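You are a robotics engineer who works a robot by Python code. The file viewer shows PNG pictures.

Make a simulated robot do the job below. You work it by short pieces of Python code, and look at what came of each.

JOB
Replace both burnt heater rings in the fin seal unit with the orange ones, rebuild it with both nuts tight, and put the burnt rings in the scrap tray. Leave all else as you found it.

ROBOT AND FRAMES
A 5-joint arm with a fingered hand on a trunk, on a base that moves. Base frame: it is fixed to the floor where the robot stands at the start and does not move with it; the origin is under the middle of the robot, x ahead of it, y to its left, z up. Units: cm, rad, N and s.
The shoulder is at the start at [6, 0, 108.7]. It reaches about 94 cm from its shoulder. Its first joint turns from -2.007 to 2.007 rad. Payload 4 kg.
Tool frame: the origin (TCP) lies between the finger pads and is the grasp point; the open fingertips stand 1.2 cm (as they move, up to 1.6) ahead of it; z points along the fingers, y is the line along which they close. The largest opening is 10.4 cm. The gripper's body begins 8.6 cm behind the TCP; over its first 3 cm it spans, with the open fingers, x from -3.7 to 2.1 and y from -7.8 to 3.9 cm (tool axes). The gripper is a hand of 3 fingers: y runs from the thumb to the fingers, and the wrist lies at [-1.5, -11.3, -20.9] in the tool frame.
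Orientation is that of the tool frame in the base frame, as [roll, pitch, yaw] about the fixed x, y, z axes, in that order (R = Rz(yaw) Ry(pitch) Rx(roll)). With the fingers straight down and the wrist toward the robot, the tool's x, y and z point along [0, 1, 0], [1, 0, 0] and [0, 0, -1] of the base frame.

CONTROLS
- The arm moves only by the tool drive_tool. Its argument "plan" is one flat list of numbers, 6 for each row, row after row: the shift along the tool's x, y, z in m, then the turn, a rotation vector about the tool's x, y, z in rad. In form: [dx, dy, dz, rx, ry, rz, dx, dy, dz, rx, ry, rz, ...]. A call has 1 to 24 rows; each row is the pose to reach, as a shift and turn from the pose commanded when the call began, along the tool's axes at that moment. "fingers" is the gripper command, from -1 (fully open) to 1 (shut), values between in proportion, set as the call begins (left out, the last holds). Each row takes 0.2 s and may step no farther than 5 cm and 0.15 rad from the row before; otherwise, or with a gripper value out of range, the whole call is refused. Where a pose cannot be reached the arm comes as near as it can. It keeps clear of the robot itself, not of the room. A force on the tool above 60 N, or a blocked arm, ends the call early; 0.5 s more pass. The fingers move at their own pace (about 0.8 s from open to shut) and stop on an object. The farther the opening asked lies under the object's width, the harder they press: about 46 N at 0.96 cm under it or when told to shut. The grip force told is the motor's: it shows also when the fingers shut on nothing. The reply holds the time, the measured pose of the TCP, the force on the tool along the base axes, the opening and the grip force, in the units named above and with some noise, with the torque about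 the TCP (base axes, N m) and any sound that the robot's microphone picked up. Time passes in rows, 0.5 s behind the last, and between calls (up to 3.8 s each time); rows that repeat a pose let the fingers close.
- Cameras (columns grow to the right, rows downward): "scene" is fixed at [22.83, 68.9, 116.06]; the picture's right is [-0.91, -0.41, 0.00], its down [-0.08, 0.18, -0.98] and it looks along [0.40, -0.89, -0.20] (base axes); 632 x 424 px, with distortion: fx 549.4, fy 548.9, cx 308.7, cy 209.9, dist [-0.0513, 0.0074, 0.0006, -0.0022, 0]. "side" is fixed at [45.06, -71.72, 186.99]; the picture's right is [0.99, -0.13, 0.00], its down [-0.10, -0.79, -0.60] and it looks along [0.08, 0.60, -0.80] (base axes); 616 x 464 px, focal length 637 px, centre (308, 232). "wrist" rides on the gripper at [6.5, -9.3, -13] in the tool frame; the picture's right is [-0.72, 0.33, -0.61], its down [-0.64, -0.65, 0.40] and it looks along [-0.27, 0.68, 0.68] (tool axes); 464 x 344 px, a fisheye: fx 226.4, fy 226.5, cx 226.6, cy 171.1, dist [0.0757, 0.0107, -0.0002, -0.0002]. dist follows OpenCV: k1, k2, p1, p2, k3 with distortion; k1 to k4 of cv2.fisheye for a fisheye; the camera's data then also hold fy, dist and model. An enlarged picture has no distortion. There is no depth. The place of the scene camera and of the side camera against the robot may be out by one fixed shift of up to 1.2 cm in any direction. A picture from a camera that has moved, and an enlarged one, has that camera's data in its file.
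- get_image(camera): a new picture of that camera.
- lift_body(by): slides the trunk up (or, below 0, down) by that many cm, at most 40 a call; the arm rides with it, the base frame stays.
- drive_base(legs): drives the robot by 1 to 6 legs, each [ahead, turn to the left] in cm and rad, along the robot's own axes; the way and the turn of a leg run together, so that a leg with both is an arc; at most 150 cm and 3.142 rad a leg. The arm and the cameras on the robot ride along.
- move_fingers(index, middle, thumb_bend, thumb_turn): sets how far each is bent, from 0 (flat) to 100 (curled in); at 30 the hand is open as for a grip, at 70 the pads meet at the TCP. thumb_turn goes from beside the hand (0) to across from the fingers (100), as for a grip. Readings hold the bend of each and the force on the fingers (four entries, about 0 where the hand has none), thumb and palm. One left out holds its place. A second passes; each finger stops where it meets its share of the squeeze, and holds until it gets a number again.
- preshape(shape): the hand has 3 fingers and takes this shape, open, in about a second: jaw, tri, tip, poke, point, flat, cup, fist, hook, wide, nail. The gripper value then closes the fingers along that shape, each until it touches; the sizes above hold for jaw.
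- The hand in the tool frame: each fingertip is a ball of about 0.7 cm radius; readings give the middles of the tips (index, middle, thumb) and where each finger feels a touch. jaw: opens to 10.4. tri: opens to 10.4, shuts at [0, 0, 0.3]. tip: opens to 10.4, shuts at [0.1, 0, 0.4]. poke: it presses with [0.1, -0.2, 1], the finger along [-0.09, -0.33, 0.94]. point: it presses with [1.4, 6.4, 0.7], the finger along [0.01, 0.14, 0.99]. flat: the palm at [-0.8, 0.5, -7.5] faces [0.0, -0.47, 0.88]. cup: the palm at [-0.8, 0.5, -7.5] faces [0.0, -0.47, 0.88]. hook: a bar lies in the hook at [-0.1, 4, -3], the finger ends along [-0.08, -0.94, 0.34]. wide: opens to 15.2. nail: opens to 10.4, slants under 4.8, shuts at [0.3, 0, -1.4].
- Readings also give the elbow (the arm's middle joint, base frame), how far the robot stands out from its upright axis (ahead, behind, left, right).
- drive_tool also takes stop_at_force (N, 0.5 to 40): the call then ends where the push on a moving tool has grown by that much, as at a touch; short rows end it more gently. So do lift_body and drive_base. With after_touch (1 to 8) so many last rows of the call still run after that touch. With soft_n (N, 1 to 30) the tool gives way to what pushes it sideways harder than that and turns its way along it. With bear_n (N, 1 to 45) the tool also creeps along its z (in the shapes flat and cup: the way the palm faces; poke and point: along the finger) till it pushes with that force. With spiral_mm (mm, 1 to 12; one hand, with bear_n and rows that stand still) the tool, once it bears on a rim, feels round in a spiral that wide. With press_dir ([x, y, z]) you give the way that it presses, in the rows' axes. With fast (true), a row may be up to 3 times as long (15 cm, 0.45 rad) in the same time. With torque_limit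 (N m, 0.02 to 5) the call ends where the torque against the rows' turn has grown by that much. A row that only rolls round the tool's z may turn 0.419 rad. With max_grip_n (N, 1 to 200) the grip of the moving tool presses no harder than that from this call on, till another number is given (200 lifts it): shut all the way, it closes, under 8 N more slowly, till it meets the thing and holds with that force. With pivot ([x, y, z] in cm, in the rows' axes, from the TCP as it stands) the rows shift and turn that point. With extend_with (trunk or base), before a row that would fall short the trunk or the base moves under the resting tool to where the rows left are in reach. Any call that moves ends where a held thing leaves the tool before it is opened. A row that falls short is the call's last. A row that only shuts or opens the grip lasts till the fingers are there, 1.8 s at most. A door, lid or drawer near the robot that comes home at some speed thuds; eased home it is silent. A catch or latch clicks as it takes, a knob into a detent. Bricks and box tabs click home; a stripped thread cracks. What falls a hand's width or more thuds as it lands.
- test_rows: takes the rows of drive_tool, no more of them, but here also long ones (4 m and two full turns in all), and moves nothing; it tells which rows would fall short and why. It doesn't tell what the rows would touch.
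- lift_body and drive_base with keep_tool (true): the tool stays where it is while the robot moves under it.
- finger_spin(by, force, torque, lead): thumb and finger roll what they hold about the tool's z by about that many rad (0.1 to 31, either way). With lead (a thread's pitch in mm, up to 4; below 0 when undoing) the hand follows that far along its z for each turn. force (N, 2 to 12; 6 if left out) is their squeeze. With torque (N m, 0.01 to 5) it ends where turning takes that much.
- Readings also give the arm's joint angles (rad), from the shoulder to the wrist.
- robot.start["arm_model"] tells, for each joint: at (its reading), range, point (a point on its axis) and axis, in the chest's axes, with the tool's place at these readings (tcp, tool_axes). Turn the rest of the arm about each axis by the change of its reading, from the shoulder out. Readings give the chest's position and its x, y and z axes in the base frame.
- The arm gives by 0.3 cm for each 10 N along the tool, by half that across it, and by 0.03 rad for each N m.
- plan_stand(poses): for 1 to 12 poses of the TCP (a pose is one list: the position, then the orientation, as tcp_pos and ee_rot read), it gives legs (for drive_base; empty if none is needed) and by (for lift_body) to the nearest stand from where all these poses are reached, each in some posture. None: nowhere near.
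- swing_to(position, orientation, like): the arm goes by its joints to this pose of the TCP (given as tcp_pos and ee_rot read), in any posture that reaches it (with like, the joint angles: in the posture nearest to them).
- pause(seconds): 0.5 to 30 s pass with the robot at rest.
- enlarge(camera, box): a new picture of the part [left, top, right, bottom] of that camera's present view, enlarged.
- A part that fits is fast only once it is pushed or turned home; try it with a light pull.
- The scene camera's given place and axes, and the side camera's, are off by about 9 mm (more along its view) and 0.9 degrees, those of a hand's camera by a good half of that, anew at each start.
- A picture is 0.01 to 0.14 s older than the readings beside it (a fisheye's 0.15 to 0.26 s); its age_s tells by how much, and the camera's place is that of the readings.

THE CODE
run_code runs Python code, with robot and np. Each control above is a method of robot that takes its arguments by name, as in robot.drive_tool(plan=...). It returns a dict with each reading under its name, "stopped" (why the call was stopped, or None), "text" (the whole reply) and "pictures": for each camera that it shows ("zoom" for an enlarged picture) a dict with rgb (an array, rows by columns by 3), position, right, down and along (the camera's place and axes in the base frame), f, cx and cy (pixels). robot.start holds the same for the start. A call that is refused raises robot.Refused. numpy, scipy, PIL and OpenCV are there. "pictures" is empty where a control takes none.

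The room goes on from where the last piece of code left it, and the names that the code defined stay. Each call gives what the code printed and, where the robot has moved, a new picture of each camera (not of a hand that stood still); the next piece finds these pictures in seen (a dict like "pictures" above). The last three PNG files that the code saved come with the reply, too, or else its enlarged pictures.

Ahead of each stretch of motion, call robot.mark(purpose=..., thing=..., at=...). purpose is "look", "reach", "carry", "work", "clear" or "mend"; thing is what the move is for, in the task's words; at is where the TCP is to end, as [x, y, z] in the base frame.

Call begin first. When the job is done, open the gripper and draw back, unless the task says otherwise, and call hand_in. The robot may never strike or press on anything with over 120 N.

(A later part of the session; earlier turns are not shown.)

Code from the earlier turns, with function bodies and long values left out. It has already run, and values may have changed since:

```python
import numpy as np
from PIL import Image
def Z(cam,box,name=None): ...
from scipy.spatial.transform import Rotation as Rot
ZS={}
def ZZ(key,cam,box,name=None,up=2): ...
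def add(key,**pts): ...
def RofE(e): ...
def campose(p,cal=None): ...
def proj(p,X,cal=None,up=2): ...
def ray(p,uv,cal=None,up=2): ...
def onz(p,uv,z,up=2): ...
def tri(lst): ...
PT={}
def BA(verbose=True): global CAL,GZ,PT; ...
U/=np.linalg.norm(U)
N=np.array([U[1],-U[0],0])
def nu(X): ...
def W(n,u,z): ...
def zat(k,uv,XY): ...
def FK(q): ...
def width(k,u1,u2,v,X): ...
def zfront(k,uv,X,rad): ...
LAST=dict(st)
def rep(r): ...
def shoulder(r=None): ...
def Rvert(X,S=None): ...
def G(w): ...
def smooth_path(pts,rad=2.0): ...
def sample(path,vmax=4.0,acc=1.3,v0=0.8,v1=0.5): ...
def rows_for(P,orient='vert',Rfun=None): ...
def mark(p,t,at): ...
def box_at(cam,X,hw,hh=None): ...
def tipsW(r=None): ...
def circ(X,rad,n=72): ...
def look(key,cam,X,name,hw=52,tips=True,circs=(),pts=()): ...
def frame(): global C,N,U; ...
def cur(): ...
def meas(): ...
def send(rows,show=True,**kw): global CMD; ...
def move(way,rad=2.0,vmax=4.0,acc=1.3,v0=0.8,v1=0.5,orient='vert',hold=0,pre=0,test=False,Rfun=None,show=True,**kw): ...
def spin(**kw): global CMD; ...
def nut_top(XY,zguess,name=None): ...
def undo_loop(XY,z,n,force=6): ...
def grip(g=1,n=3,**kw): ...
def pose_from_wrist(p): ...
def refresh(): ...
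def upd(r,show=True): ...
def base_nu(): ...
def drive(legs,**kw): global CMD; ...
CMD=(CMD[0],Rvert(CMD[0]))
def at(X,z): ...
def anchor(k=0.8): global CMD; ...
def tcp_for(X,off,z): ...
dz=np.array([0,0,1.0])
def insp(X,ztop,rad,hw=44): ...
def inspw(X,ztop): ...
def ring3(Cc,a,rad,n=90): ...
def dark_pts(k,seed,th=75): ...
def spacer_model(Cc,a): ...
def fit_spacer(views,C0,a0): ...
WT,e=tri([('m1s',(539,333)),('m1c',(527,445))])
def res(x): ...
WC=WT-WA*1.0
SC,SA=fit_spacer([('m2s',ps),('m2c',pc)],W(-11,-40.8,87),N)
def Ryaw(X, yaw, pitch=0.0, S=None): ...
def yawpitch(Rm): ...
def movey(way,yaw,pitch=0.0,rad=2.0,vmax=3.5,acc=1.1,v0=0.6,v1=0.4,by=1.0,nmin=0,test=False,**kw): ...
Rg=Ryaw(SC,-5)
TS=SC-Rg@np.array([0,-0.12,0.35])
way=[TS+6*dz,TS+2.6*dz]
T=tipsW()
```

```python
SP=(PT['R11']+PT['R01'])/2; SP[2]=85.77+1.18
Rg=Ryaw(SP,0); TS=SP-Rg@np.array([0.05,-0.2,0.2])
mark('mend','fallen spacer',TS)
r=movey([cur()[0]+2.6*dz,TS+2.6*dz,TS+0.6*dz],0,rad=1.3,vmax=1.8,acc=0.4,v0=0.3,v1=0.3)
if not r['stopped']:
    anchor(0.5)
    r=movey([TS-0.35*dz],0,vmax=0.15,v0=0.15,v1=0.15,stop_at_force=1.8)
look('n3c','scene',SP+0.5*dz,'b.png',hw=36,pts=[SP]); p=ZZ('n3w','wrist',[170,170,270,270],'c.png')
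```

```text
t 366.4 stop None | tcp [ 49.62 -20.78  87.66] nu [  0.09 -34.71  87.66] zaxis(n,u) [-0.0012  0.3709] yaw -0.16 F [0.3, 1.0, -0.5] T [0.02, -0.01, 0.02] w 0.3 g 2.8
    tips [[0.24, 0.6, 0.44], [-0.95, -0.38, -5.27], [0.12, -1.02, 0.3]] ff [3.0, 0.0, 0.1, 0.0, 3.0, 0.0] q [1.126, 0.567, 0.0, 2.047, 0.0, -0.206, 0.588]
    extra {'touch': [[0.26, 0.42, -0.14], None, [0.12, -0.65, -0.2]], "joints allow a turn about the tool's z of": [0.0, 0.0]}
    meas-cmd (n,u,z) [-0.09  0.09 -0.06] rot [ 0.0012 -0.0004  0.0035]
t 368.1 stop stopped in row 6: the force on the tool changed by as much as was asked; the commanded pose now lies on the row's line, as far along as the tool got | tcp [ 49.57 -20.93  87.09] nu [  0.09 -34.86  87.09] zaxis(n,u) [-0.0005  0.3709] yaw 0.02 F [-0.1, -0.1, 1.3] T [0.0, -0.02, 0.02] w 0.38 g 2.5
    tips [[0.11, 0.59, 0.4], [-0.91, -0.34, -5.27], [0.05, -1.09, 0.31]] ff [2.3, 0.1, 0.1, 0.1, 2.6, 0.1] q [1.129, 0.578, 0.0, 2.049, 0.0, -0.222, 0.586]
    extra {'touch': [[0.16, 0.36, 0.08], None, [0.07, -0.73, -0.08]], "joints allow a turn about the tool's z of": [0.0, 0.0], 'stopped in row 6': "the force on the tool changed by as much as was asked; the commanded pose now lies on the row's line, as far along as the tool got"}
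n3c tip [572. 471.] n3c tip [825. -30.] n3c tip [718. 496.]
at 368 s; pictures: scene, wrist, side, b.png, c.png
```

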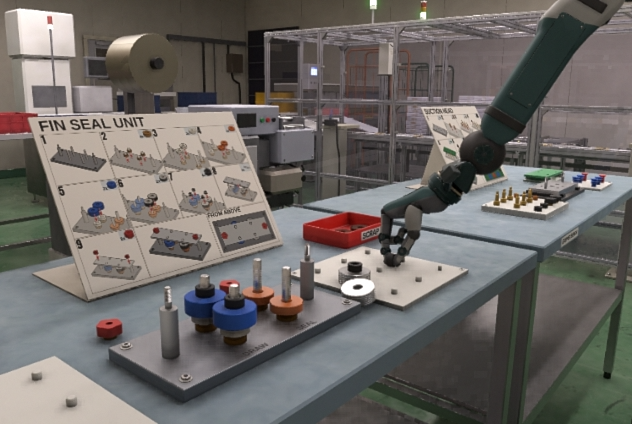

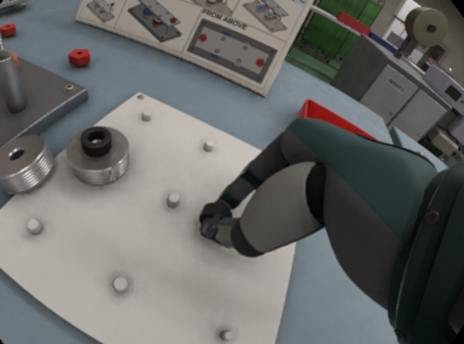

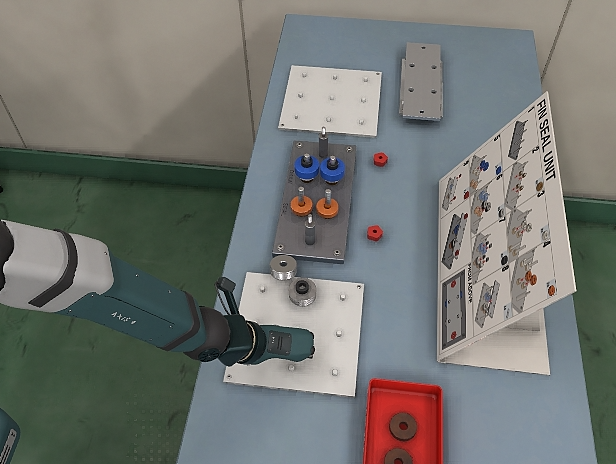

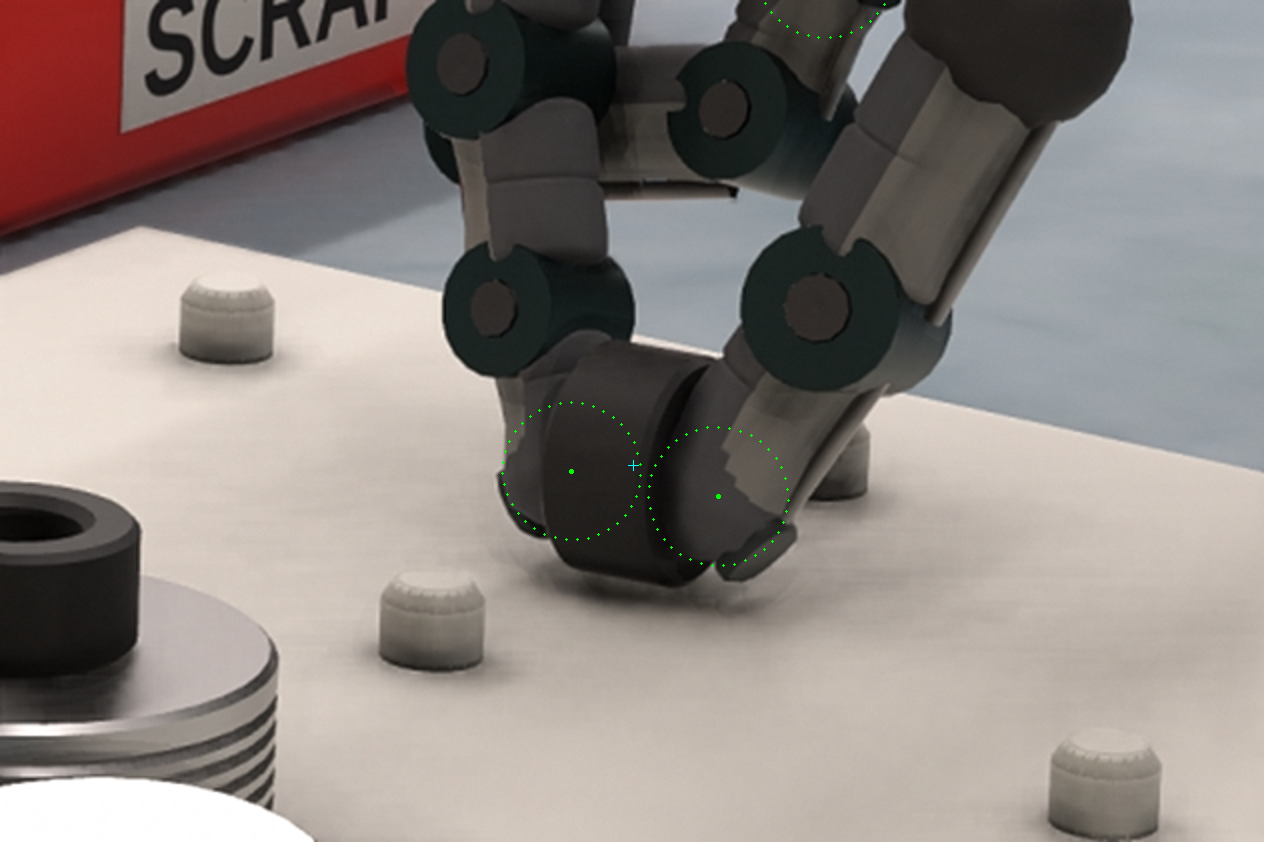

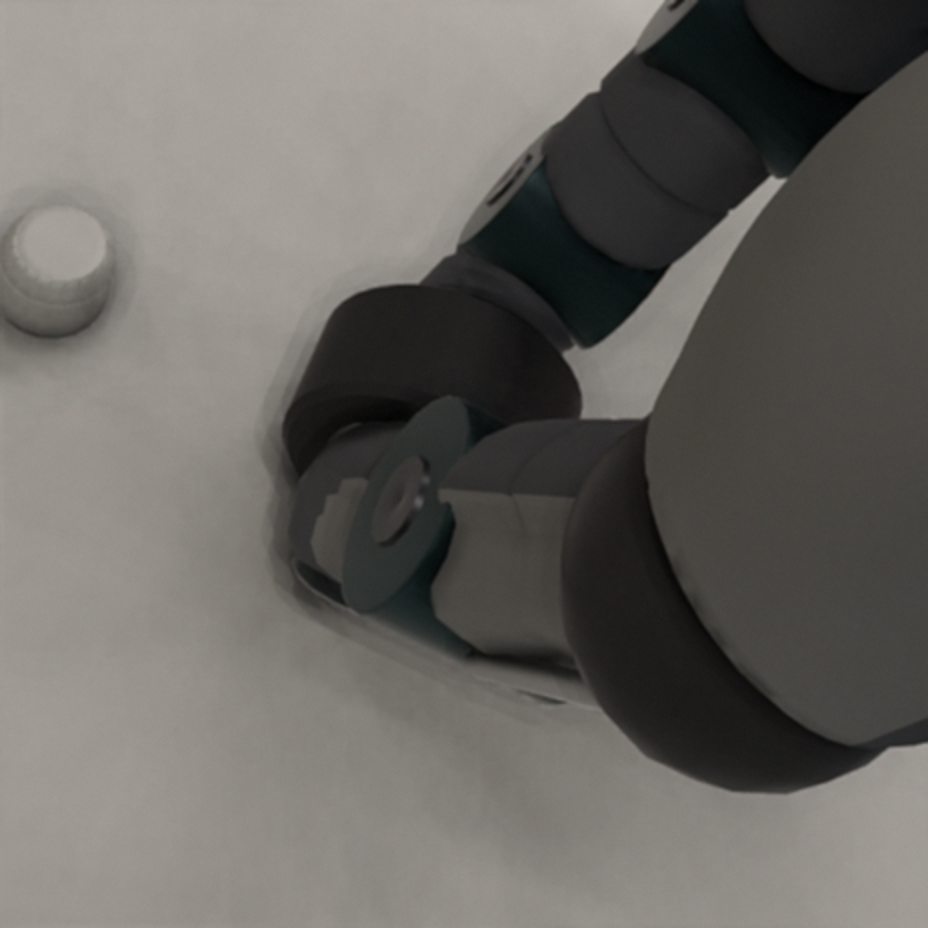

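```python
print(CMD)
p,Rm=meas()
print(nu(p),Rm)
print([nu(t) for t in tipsW()])
```

```text
None
[  0.09 -34.86  87.09] [[ 0.24304333  0.96518529  0.09668144]
 [ 0.8962968  -0.26156685  0.35809892]
 [ 0.37092047 -0.00037829 -0.92866456]]
[array([  0.68, -34.61,  86.76]), array([ -0.25, -37.66,  91.65]), array([ -1.  , -34.7 ,  86.82])]
at 368 s; pictures: none, as the robot has not moved
```

```python
X=W(-0.1,-34.75,86.95)
look('c0','scene',X,'a.png',hw=44)
look('w0','wrist',X,'b.png',hw=60)
r=robot.get_image(camera='side'); Image.fromarray(r['pictures']['side']['rgb']).save('c.png')
print(LAST['text'])
```

```text
c0 tip [566. 420.] c0 tip [776.   4.] c0 tip [688. 441.] 
w0 tip [-389. -100.] w0 tip [-123. -119.] w0 tip [-417.  -24.] 
t: 368.1
tcp_pos: [49.57, -20.93, 87.09]
ee_rot: [3.142, -0.38, 1.306]
force: [-0.1, -0.1, 1.3]
wrist_torque: [0.0, -0.02, 0.02]
gripper_width: 0.38
grasp_force: 2.5
shape: tip
bend: [70.0, 96.0, 67.0, 100.0]
finger forces: [2.3, 0.1, 0.1, 0.1, 2.6, 0.1]
fingertips: [[0.11, 0.59, 0.4], [-0.91, -0.34, -5.27], [0.05, -1.09, 0.31]]
touch: [[0.16, 0.36, 0.08], -, [0.07, -0.73, -0.08]]
joint angles: [1.129, 0.578, 0.0, 2.049, 0.0, -0.222, 0.586]
elbow: [15.58, -30.48, 134.89]
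joints allow a turn about the tool's z of: [0.0, 0.0]
trunk travel left (down, up): [-60.0, 39.0]
robot x, y, heading: [-7.32, -40.52, 1.32]
stands out: [35.5, 28.6, 32.6, 54.0]
chest position: [-6.84, -40.71, 108.73]
chest axes: [[0.2488, 0.9686, 0.0], [-0.9686, 0.2488, 0.0], [0.0, 0.0, 1.0]]
stopped in row 6: the force on the tool changed by as much as was asked; the commanded pose now lies on the row's line, as far along as the tool got
at 368 s; pictures: a.png, b.png, c.png
```

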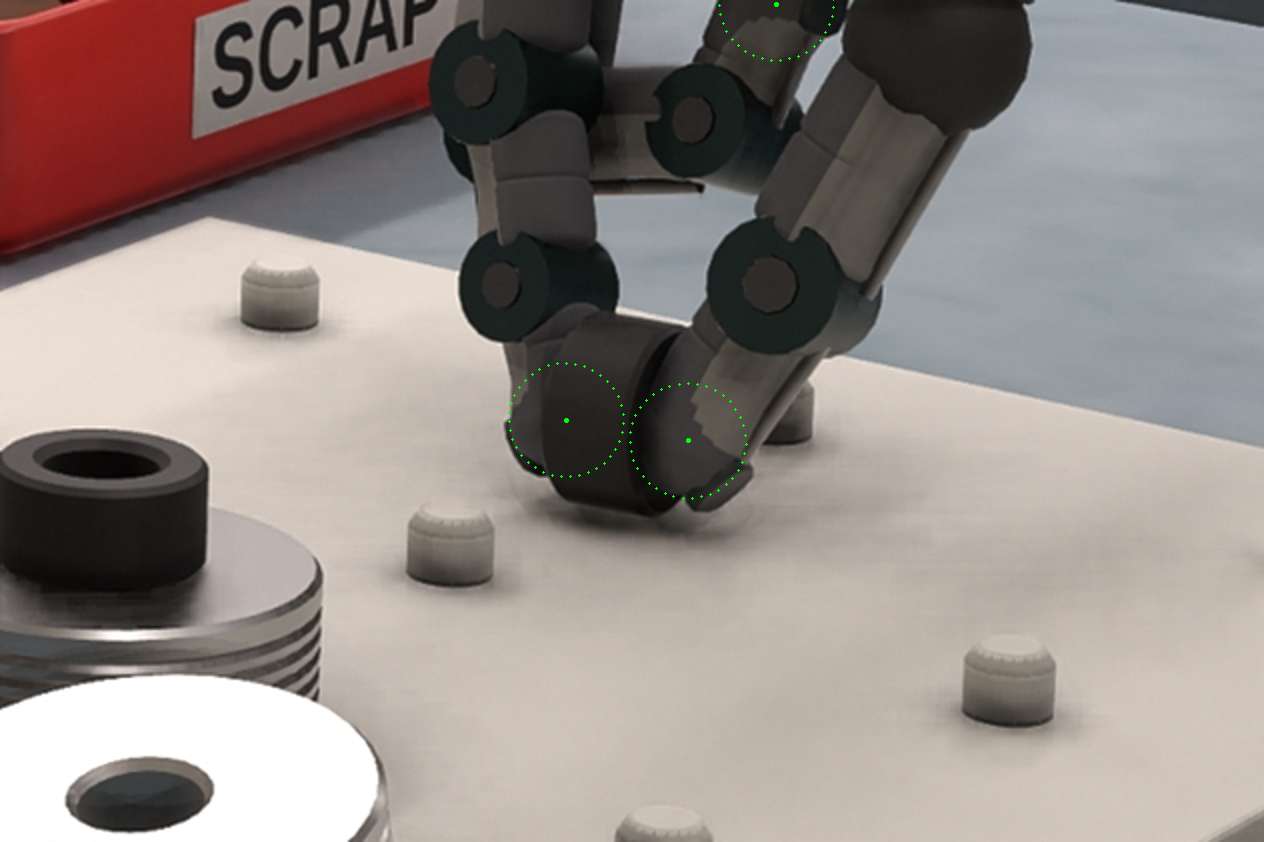

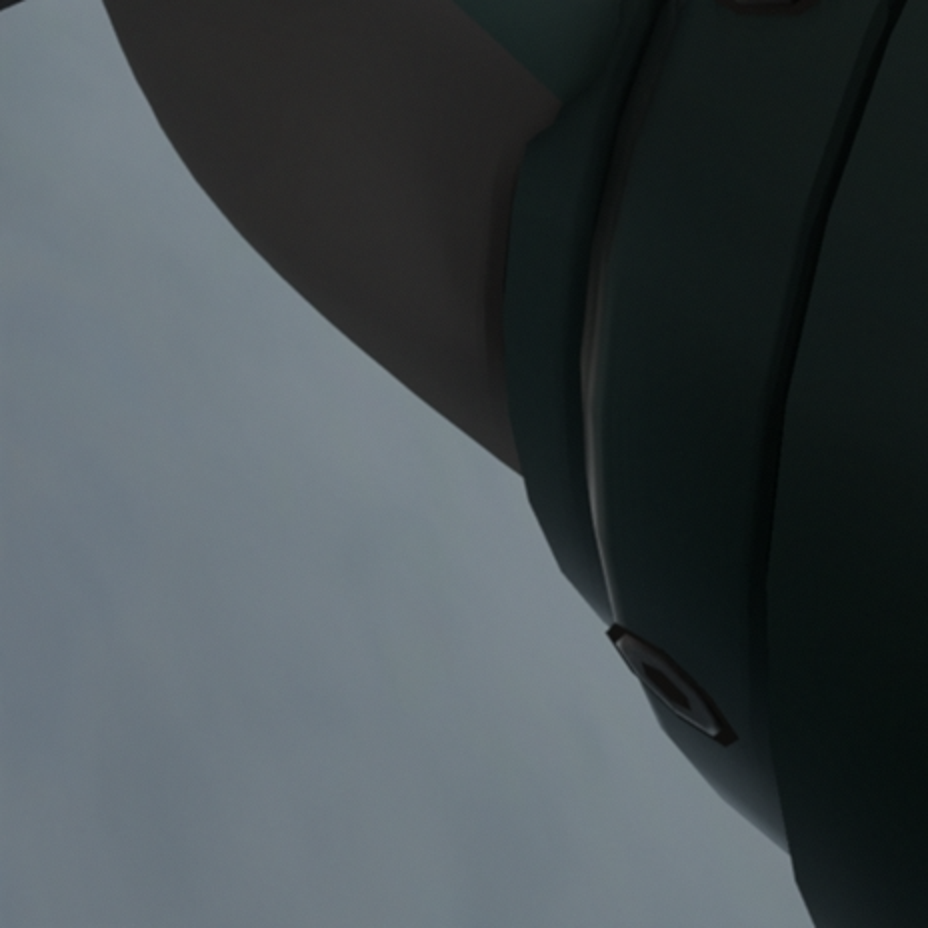

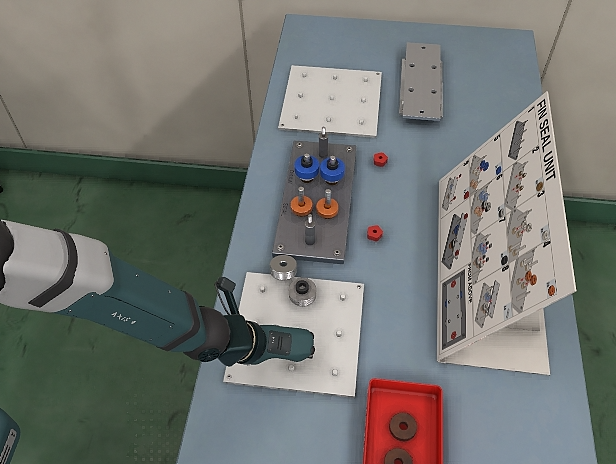

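```python
mark('mend','near spacer',cur()[0])
r=grip(G(2.8),3)
print([nu(t) for t in tipsW()])
look('c0','scene',X,'a.png',hw=44)
```

```text
t 369.7 stop None | tcp [ 49.58 -20.93  87.07] nu [  0.1  -34.86  87.07] zaxis(n,u) [-0.0017  0.3709] yaw 0.05 F [-0.4, 0.0, 0.3] T [-0.01, 0.0, 0.03] w 2.86 g 0.0
    tips [[0.01, 2.07, 0.32], [-0.78, -0.41, -4.67], [0.06, -2.17, 0.33]] ff [0.0, 0.0, 0.0, 0.0, 0.1, 0.1] q [1.129, 0.579, 0.0, 2.049, 0.0, -0.222, 0.586]
    extra {'mean force': [0.07, 0.07, 0.23], "joints allow a turn about the tool's z of": [0.0, 0.0]}
    meas-cmd (n,u,z) [ 0.01  0.   -0.02] rot [ 0.0012 -0.      0.    ]
[array([  2.16, -34.73,  86.77]), array([ -0.31, -37.32,  91.12]), array([ -2.08, -34.68,  86.79])]
c0 tip [469. 393.] c0 tip [764.  51.] c0 tip [764. 461.]
at 370 s; pictures: scene, wrist, side, a.png
```

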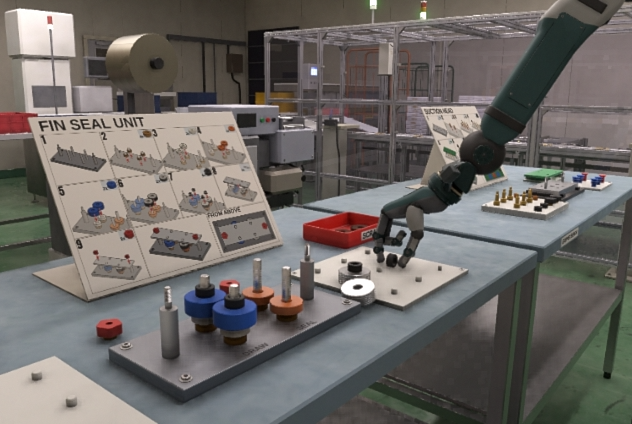

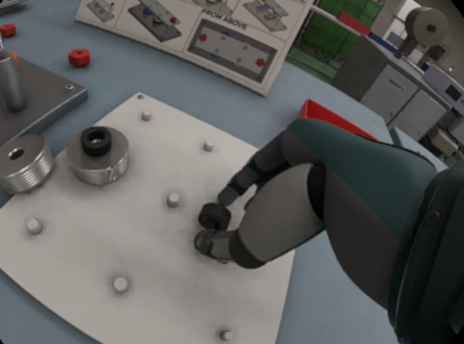

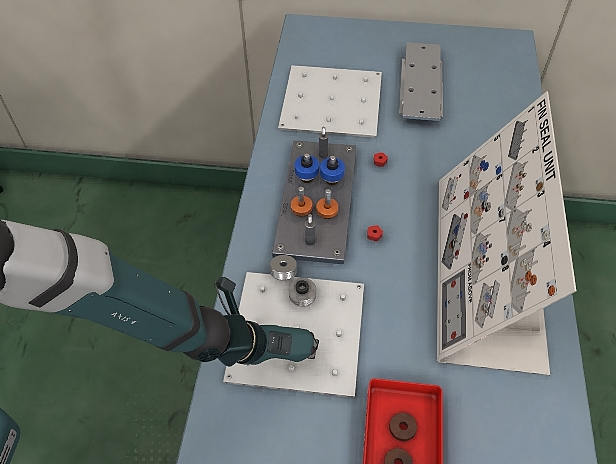

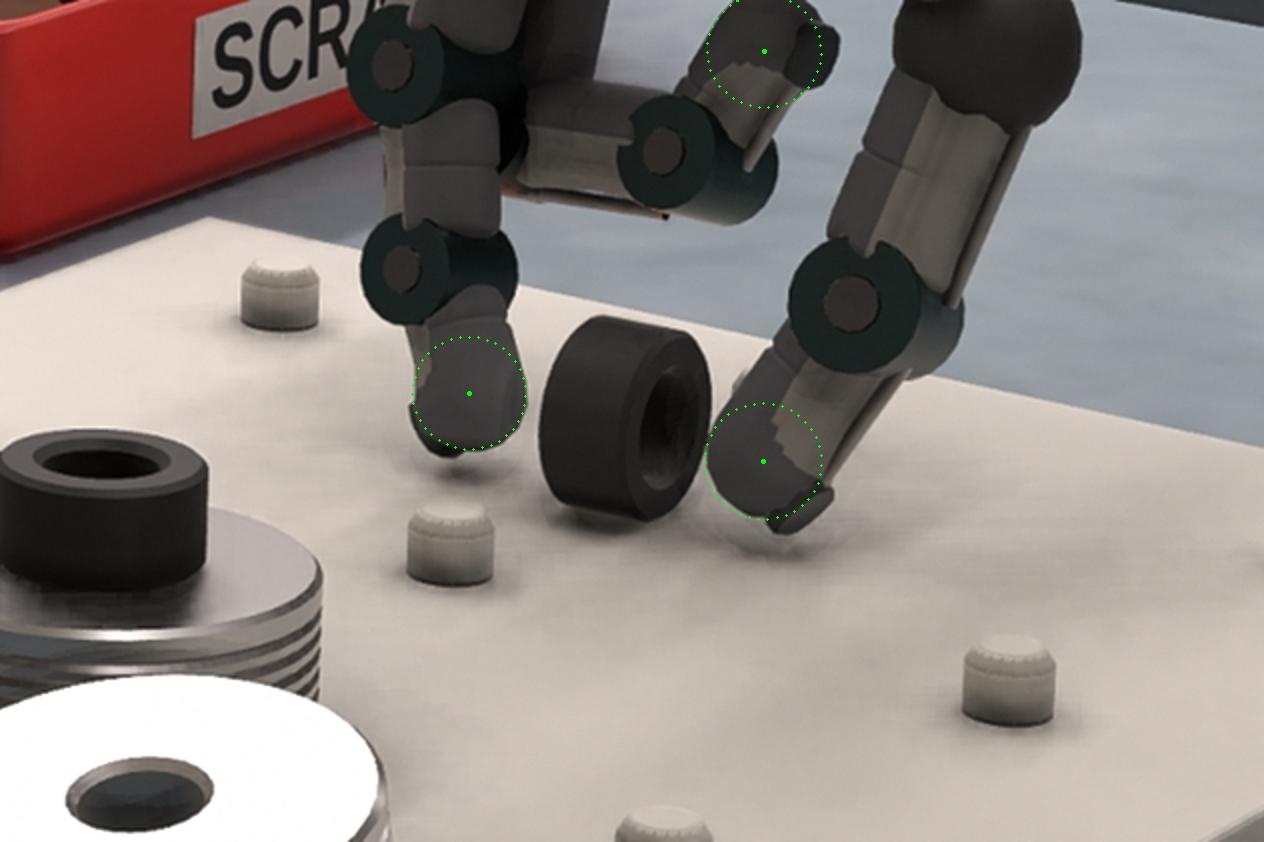

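```python
p,_=cur()
T=p+1.0*dz+2.2*N
mark('mend','near spacer',T)
r=movey([p+0.9*dz+0.1*N,p+1.0*dz+0.6*N,T],0.0,0.0,rad=0.3,vmax=0.4,acc=0.1,v0=0.3,v1=0.2)
print([nu(t) for t in tipsW()])
look('c0','scene',X,'a.png',hw=44)
```

```text
t 371.8 stop None | tcp [ 51.76 -21.45  88.22] nu [  2.34 -34.79  88.22] zaxis(n,u) [0.0015 0.3551] yaw -0.02 F [-0.4, -0.4, 0.6] T [-0.01, -0.03, 0.01] w 2.86 g 0.2
    tips [[0.01, 2.07, 0.32], [-0.78, -0.41, -4.67], [0.06, -2.17, 0.33]] ff [0.0, 0.0, 0.0, 0.1, 0.0, 0.1] q [1.143, 0.59, 0.0, 1.974, 0.0, -0.15, 0.564]
    extra {"joints allow a turn about the tool's z of": [0.0, 0.0]}
    meas-cmd (n,u,z) [0.05 0.07 0.13] rot [-0.0015 -0.0013 -0.0002]
[array([  4.41, -34.67,  87.93]), array([  1.92, -37.18,  92.31]), array([  0.17, -34.62,  87.93])]
c0 tip [319. 272.] c0 tip [608. -68.] c0 tip [606. 337.]
at 372 s; pictures: scene, wrist, side, a.png
```

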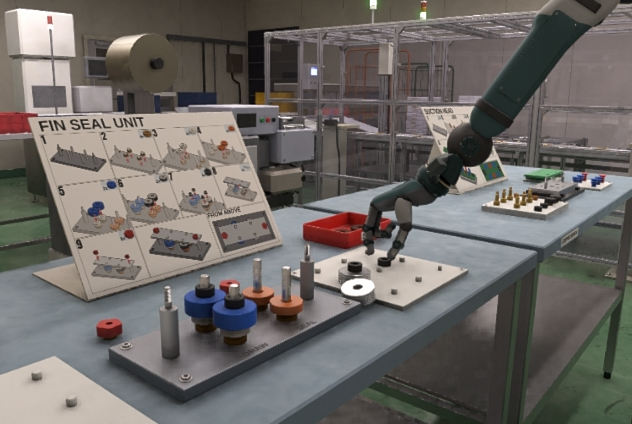

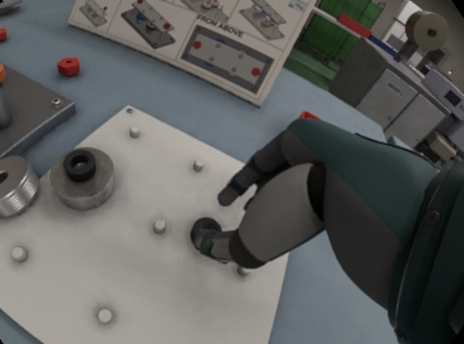

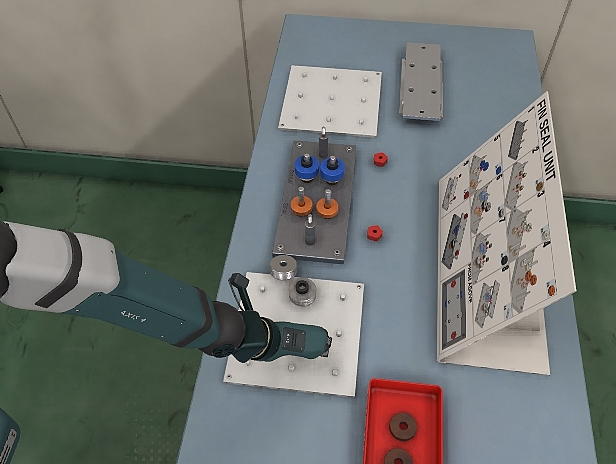

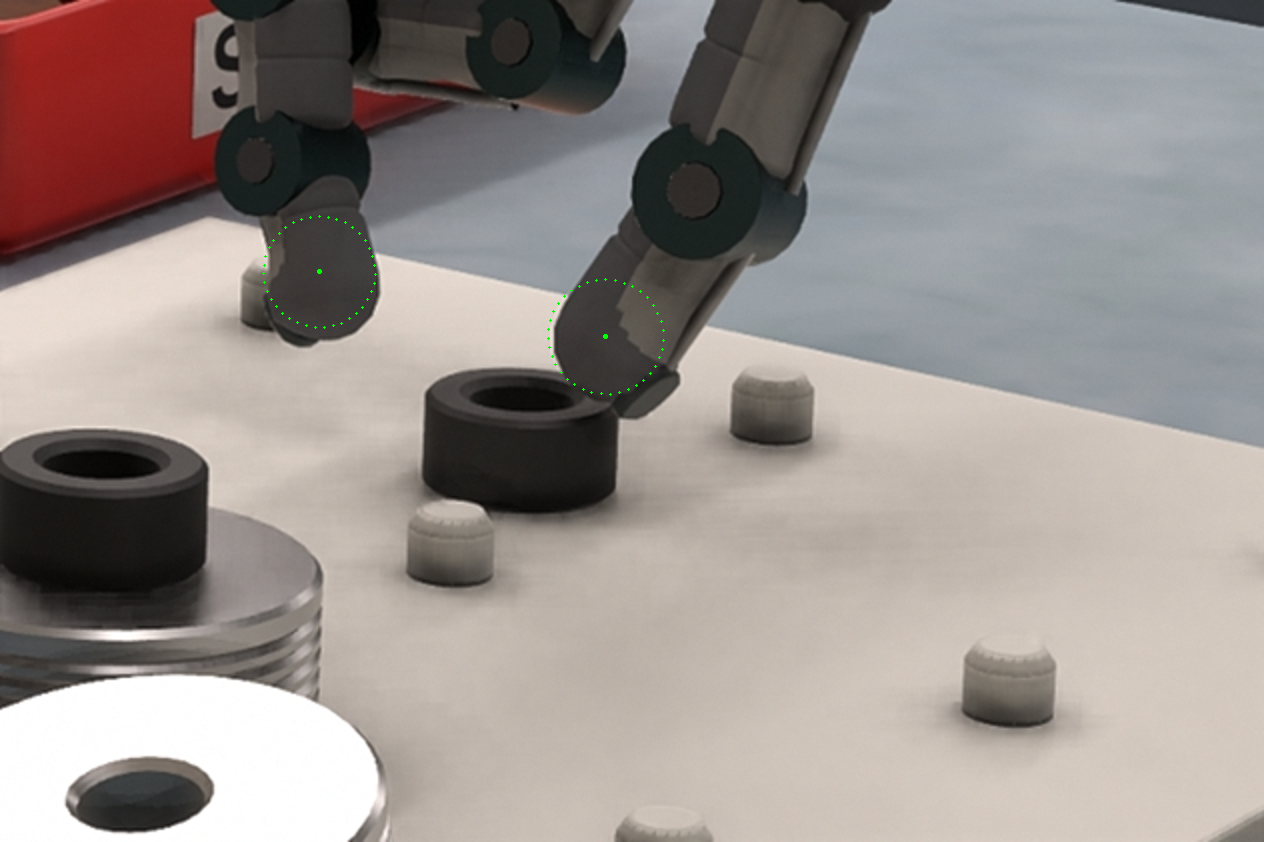

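```python
print('spacer',nu(onz(ZS['c0'],(520,397),86.97)))
print(nu(WC),nu(WT))
ax=(WT-WC)/np.linalg.norm(WT-WC)
def ring(Cn,ax,rad,n=48):
    a=N-ax*(N@ax); a/=np.linalg.norm(a); b=np.cross(ax,a)
    return [Cn+rad*(a*np.cos(t)+b*np.sin(t)) for t in np.linspace(0,2*np.pi,n,endpoint=False)]
look('s','side',WC,'a.png',tips=False,pts=ring(WT,ax,2.55,16)+[WT])
look('c','scene',WC,'b.png',tips=False,hw=44,pts=ring(WT,ax,2.55,16)+ring(2*WC-WT,ax,2.55,16)+[WT])
S=shoulder(); d=WC-S; print('az',np.degrees(np.arctan2(d@U,d@N)))
for yaw in [0,15,28,35,44]:
    y=np.cos(np.radians(yaw))*N+np.sin(np.radians(yaw))*U
    pit=np.degrees(np.arctan(-(y@ax)/ax[2]))
    Rm=Ryaw(WC,yaw,pit); z=Rm[:,2]
    print(yaw,round(pit,1),'z',(z@N).round(3),(z@U).round(3),z[2].round(3),'angle to wheel axis',np.degrees(np.arccos(-z@ax)).round(1), 'tips',nu(WC+3.25*Rm[:,1]),nu(WC-3.25*Rm[:,1]))
```

```text
spacer [  1.26 -34.47  86.97]
[ -4.3  -18.49  86.57] [ -4.3  -18.27  87.54]
az 44.543686708214175
0 0.1 z 0.001 0.659 -0.752 angle to wheel axis 54.0 tips [ -1.05 -18.49  86.57] [ -7.55 -18.49  86.56]
15 -3.3 z -0.142 0.325 -0.935 angle to wheel axis 32.9 tips [ -1.17 -17.65  86.38] [ -7.44 -19.33  86.75]
28 -6.0 z -0.168 0.097 -0.981 angle to wheel axis 20.8 tips [ -1.45 -16.97  86.23] [ -7.16 -20.01  86.91]
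35 -7.3 z -0.152 -0.005 -0.988 angle to wheel axis 15.3 tips [ -1.66 -16.64  86.15] [ -6.94 -20.34  86.98]
44 -8.9 z -0.106 -0.113 -0.988 angle to wheel axis 8.8 tips [ -1.99 -16.26  86.07] [ -6.61 -20.72  87.07]
at 372 s; pictures: a.png, b.png
```

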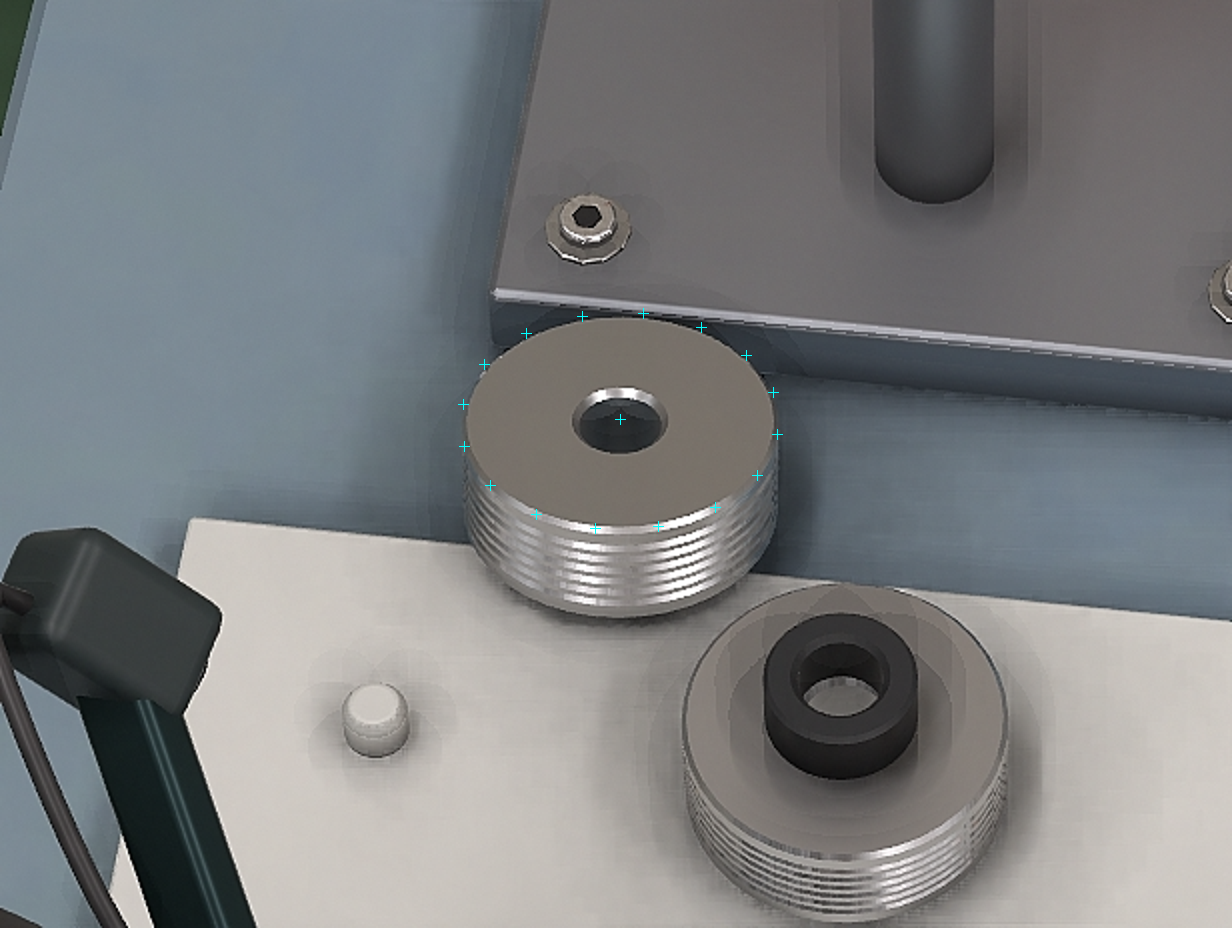

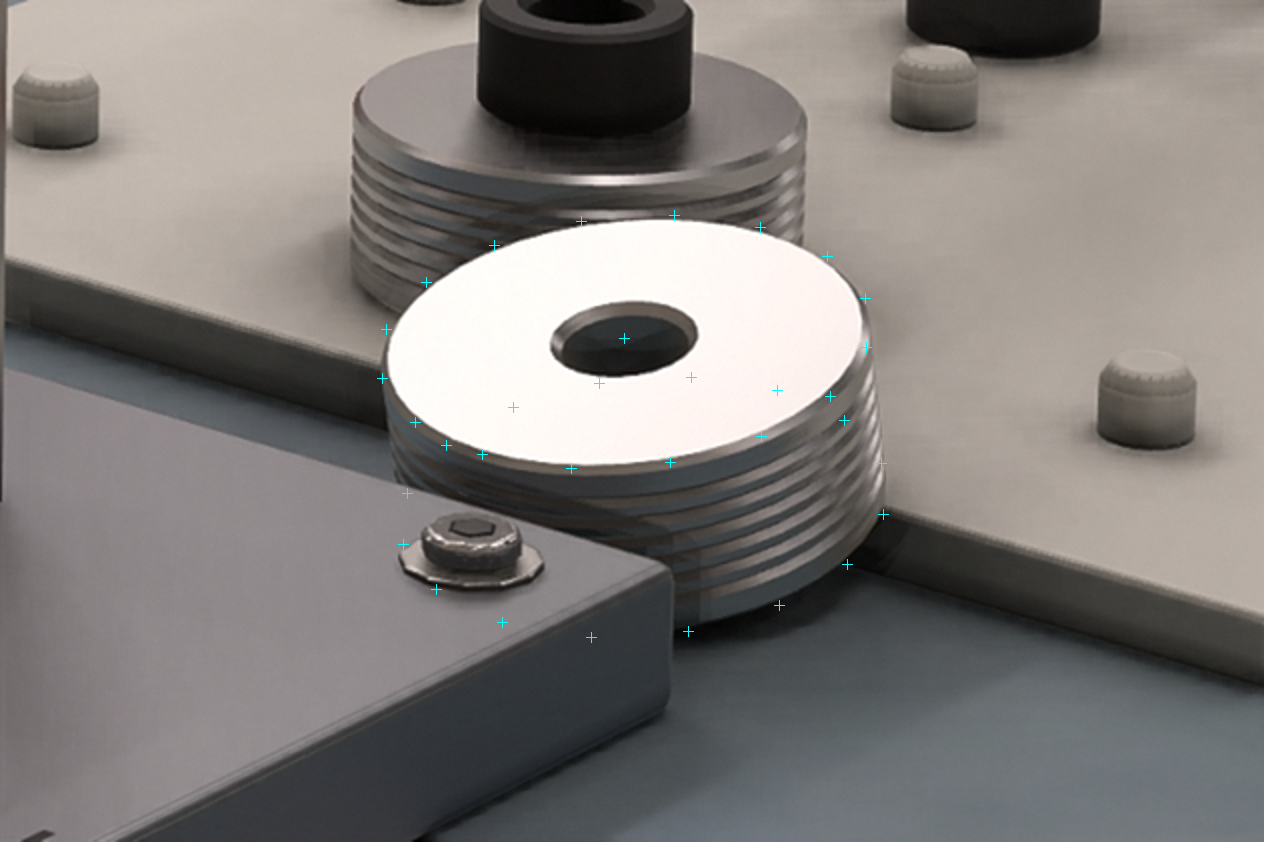

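```python
YAW,PIT=28.0,-5.5
Pc=WC+0.2*ax
Rg=Ryaw(Pc,YAW,PIT)
TG=Pc-Rg@np.array([0.03,-0.05,0.33])
HOV=TG+2.3*ax
p,_=cur()
way=[p+3.8*dz+0.3*U,at(HOV,92.8)+0.3*U,HOV]
movey(way,YAW,PIT,rad=2.5,vmax=3.0,acc=0.9,v0=0.6,v1=0.4,by=0.85,test=True)
mark('mend','near seal wheel',HOV)
r=movey(way,YAW,PIT,rad=2.5,vmax=3.0,acc=0.9,v0=0.6,v1=0.4,by=0.85,fingers=G(6.1))
print([nu(t) for t in tipsW()], nu(HOV))
look('s','side',WC+dz,'a.png',pts=[WT])
look('c','scene',WC+dz,'b.png',hw=44,pts=[WT])
```

```text
11 every row is in reach
fingertips at the last pose, as now bent (base frame): [[51.9, -3.0, 88.8], [50.3, -5.1, 93.9], [47.7, -3.9, 89.3]]
t 374.3 stop None | tcp [49.84 -3.47 89.45] nu [ -4.23 -17.94  89.45] zaxis(n,u) [-0.1615  0.1089] yaw 27.93 F [0.4, -0.2, -0.7] T [0.0, -0.05, 0.02] w 6.06 g 0.1
    tips [[-0.07, 3.74, 0.41], [-0.78, -0.41, -4.67], [0.0, -3.88, 0.31]] ff [0.1, 0.0, 0.0, 0.0, 0.0, 0.1] q [0.841, 0.698, 0.0, 1.628, 0.0, 0.243, 0.319]
    extra {"joints allow a turn about the tool's z of": [0.0, 0.0]}
    meas-cmd (n,u,z) [-0.03  0.03  0.13] rot [-0.003   0.0022  0.0007]
[array([ -0.97, -16.22,  88.69]), array([ -3.49, -19.33,  93.94]), array([ -7.69, -19.72,  89.51])] [ -4.2  -17.97  89.32]
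s tip [841. 330.] s tip [647. 281.] s tip [389. 439.] 
c tip [251. 298.] c tip [ 636. -205.] c tip [985. 280.]
at 374 s; pictures: scene, wrist, side, a.png, b.png
```

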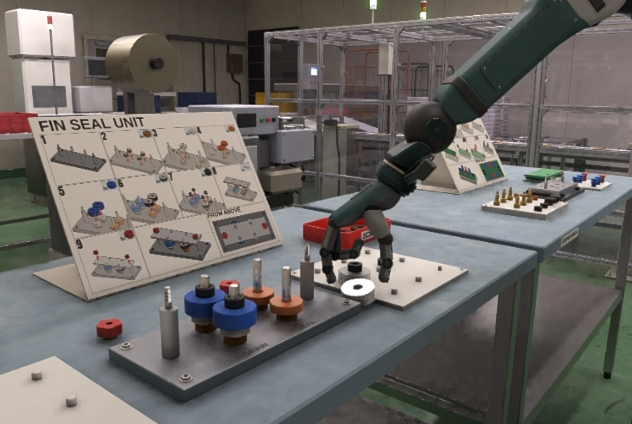

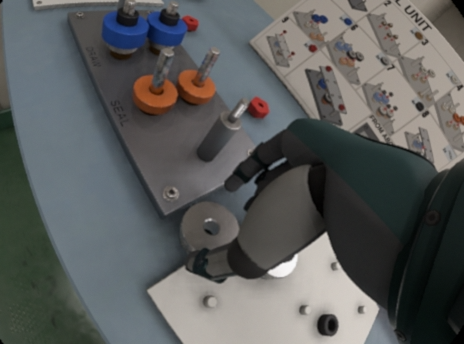

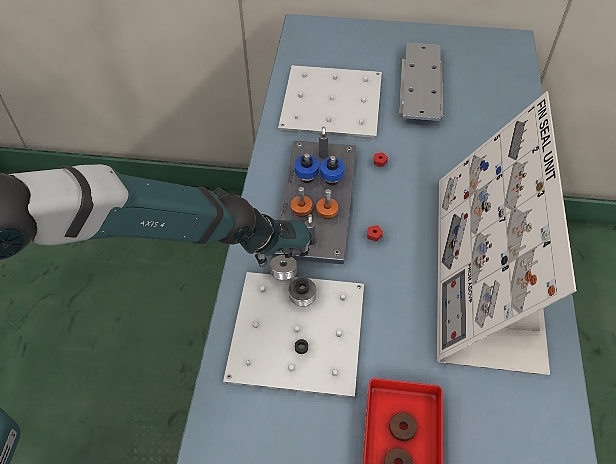

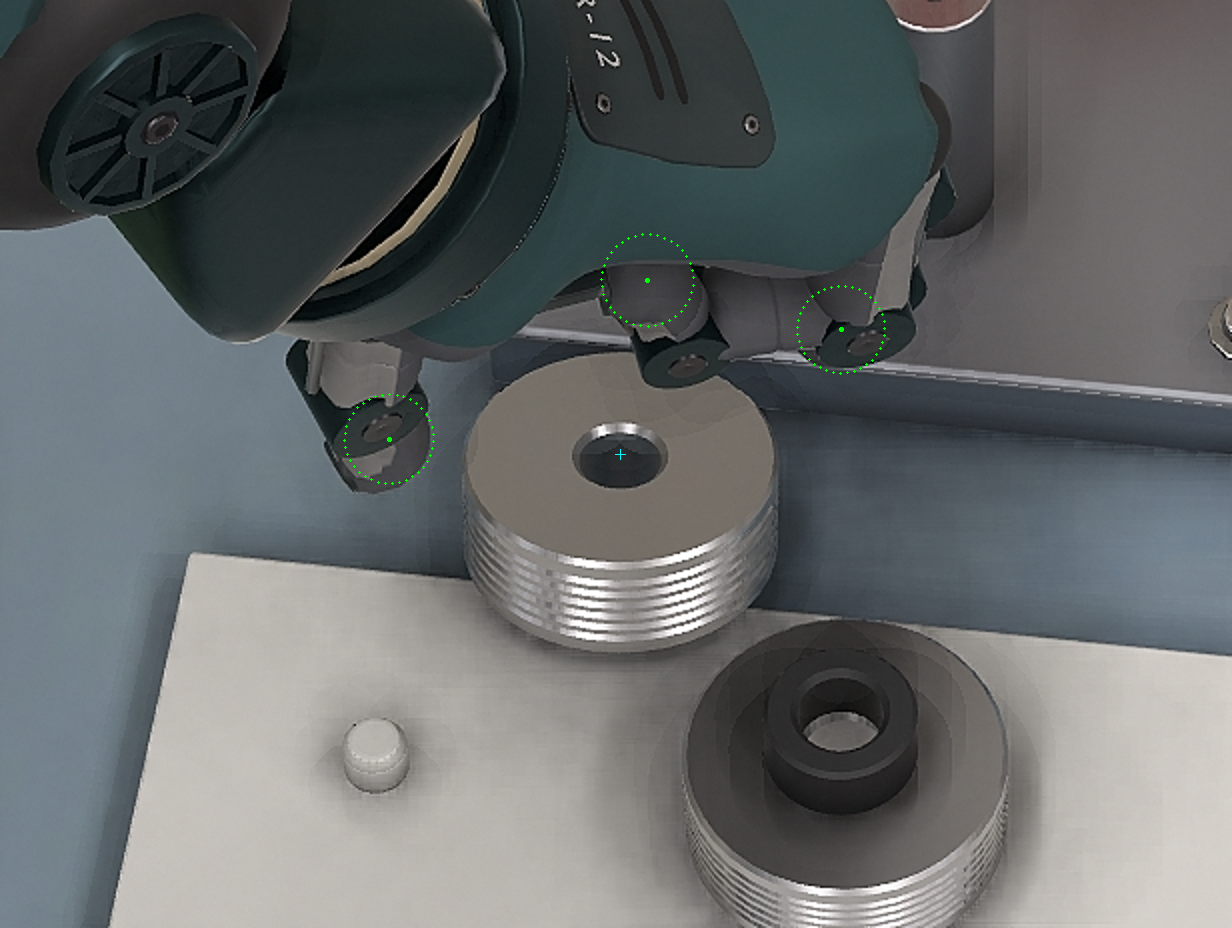

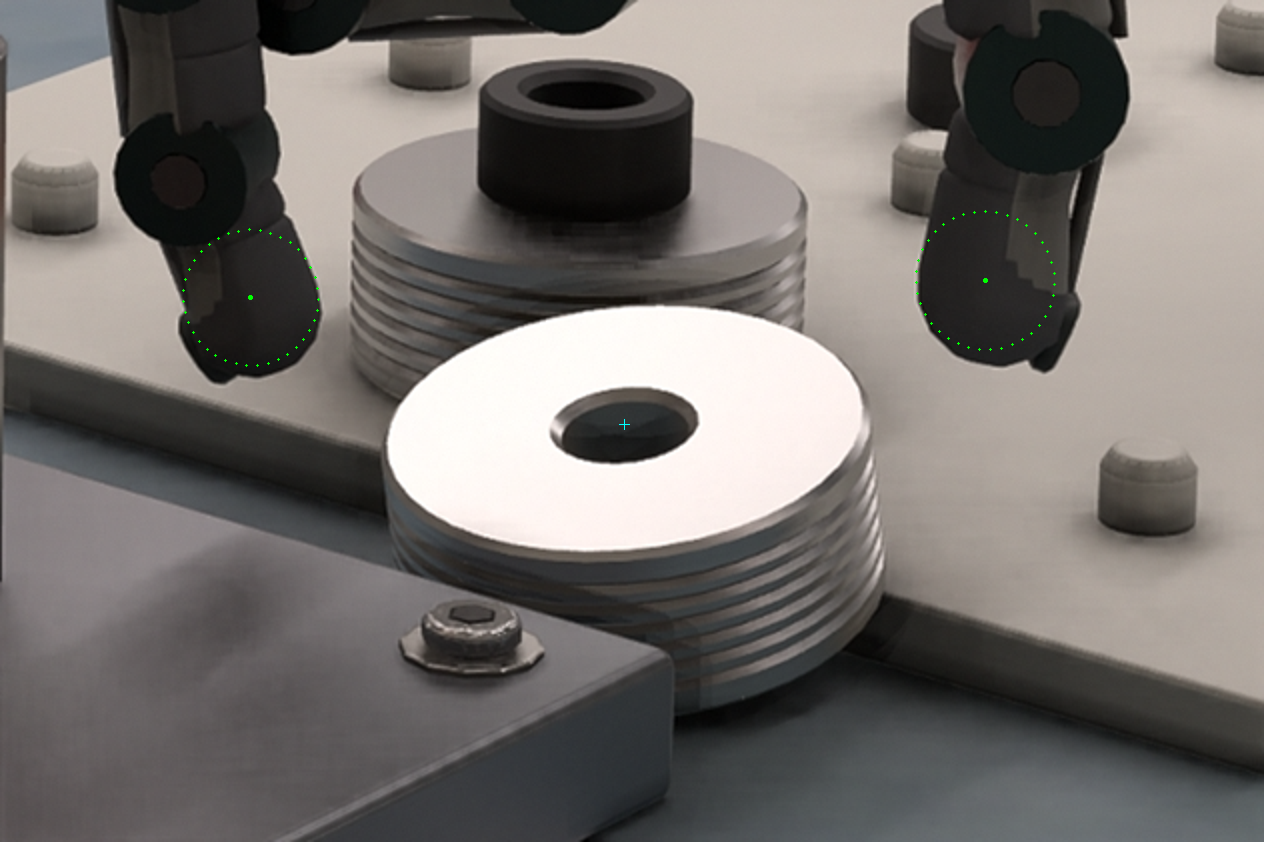

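```python
mark('mend','near seal wheel',TG)
r=movey([TG],YAW,PIT,vmax=0.7,acc=0.2,v0=0.4,v1=0.2,stop_at_force=5)
if not r['stopped']:
    r=grip(1,3,max_grip_n=25)
print([nu(t) for t in tipsW()], nu(TG), LAST.get('touch'))
look('s','side',WC+dz,'a.png',pts=[WT])
look('c','scene',WC+dz,'b.png',hw=44,pts=[WT])
```

```text
t 375.9 stop None | tcp [49.74 -3.88 87.23] nu [ -4.22 -18.36  87.23] zaxis(n,u) [-0.1603  0.1055] yaw 27.75 F [-0.1, 0.1, -1.1] T [0.01, -0.01, 0.01] w 6.06 g 0.0
    tips [[-0.07, 3.74, 0.41], [-0.78, -0.41, -4.67], [0.0, -3.88, 0.31]] ff [0.0, 0.1, 0.0, 0.0, 0.0, 0.1] q [0.848, 0.73, 0.0, 1.646, 0.0, 0.194, 0.316]
    extra {"joints allow a turn about the tool's z of": [0.0, 0.0]}
    meas-cmd (n,u,z) [-0.03  0.12  0.15] rot [-0.0025  0.0026  0.004 ]
t 378.3 stop None | tcp [49.78 -3.9  87.22] nu [ -4.17 -18.37  87.22] zaxis(n,u) [-0.1612  0.105 ] yaw 27.76 F [-0.3, 0.9, 1.0] T [-0.01, 0.03, 0.01] w 4.04 g 24.3
    tips [[0.14, 2.97, 0.37], [-0.72, -0.21, -5.75], [-0.01, -2.92, 0.29]] ff [24.4, 0.0, 0.1, 0.1, 24.1, 0.1] q [0.848, 0.73, 0.0, 1.644, 0.0, 0.195, 0.314]
    extra {'mean force': [0.12, 0.27, -0.07], 'touch': [[-0.02, 2.46, 0.42], None, [-0.04, -2.53, 0.29]], "joints allow a turn about the tool's z of": [0.0, 0.0]}
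    meas-cmd (n,u,z) [0.02 0.11 0.14] rot [-0.0015  0.0026  0.004 ]
[array([ -1.68, -16.83,  86.6 ]), array([ -3.11, -19.71,  92.76]), array([ -6.79, -19.71,  87.21])] [ -4.19 -18.48  87.08] [[-0.02, 2.46, 0.42], None, [-0.04, -2.53, 0.29]]
s tip [795. 431.] s tip [671. 347.] s tip [454. 525.] 
c tip [337. 488.] c tip [ 624. -111.] c tip [901. 474.]
at 378 s; pictures: scene, wrist, side, a.png, b.png
```

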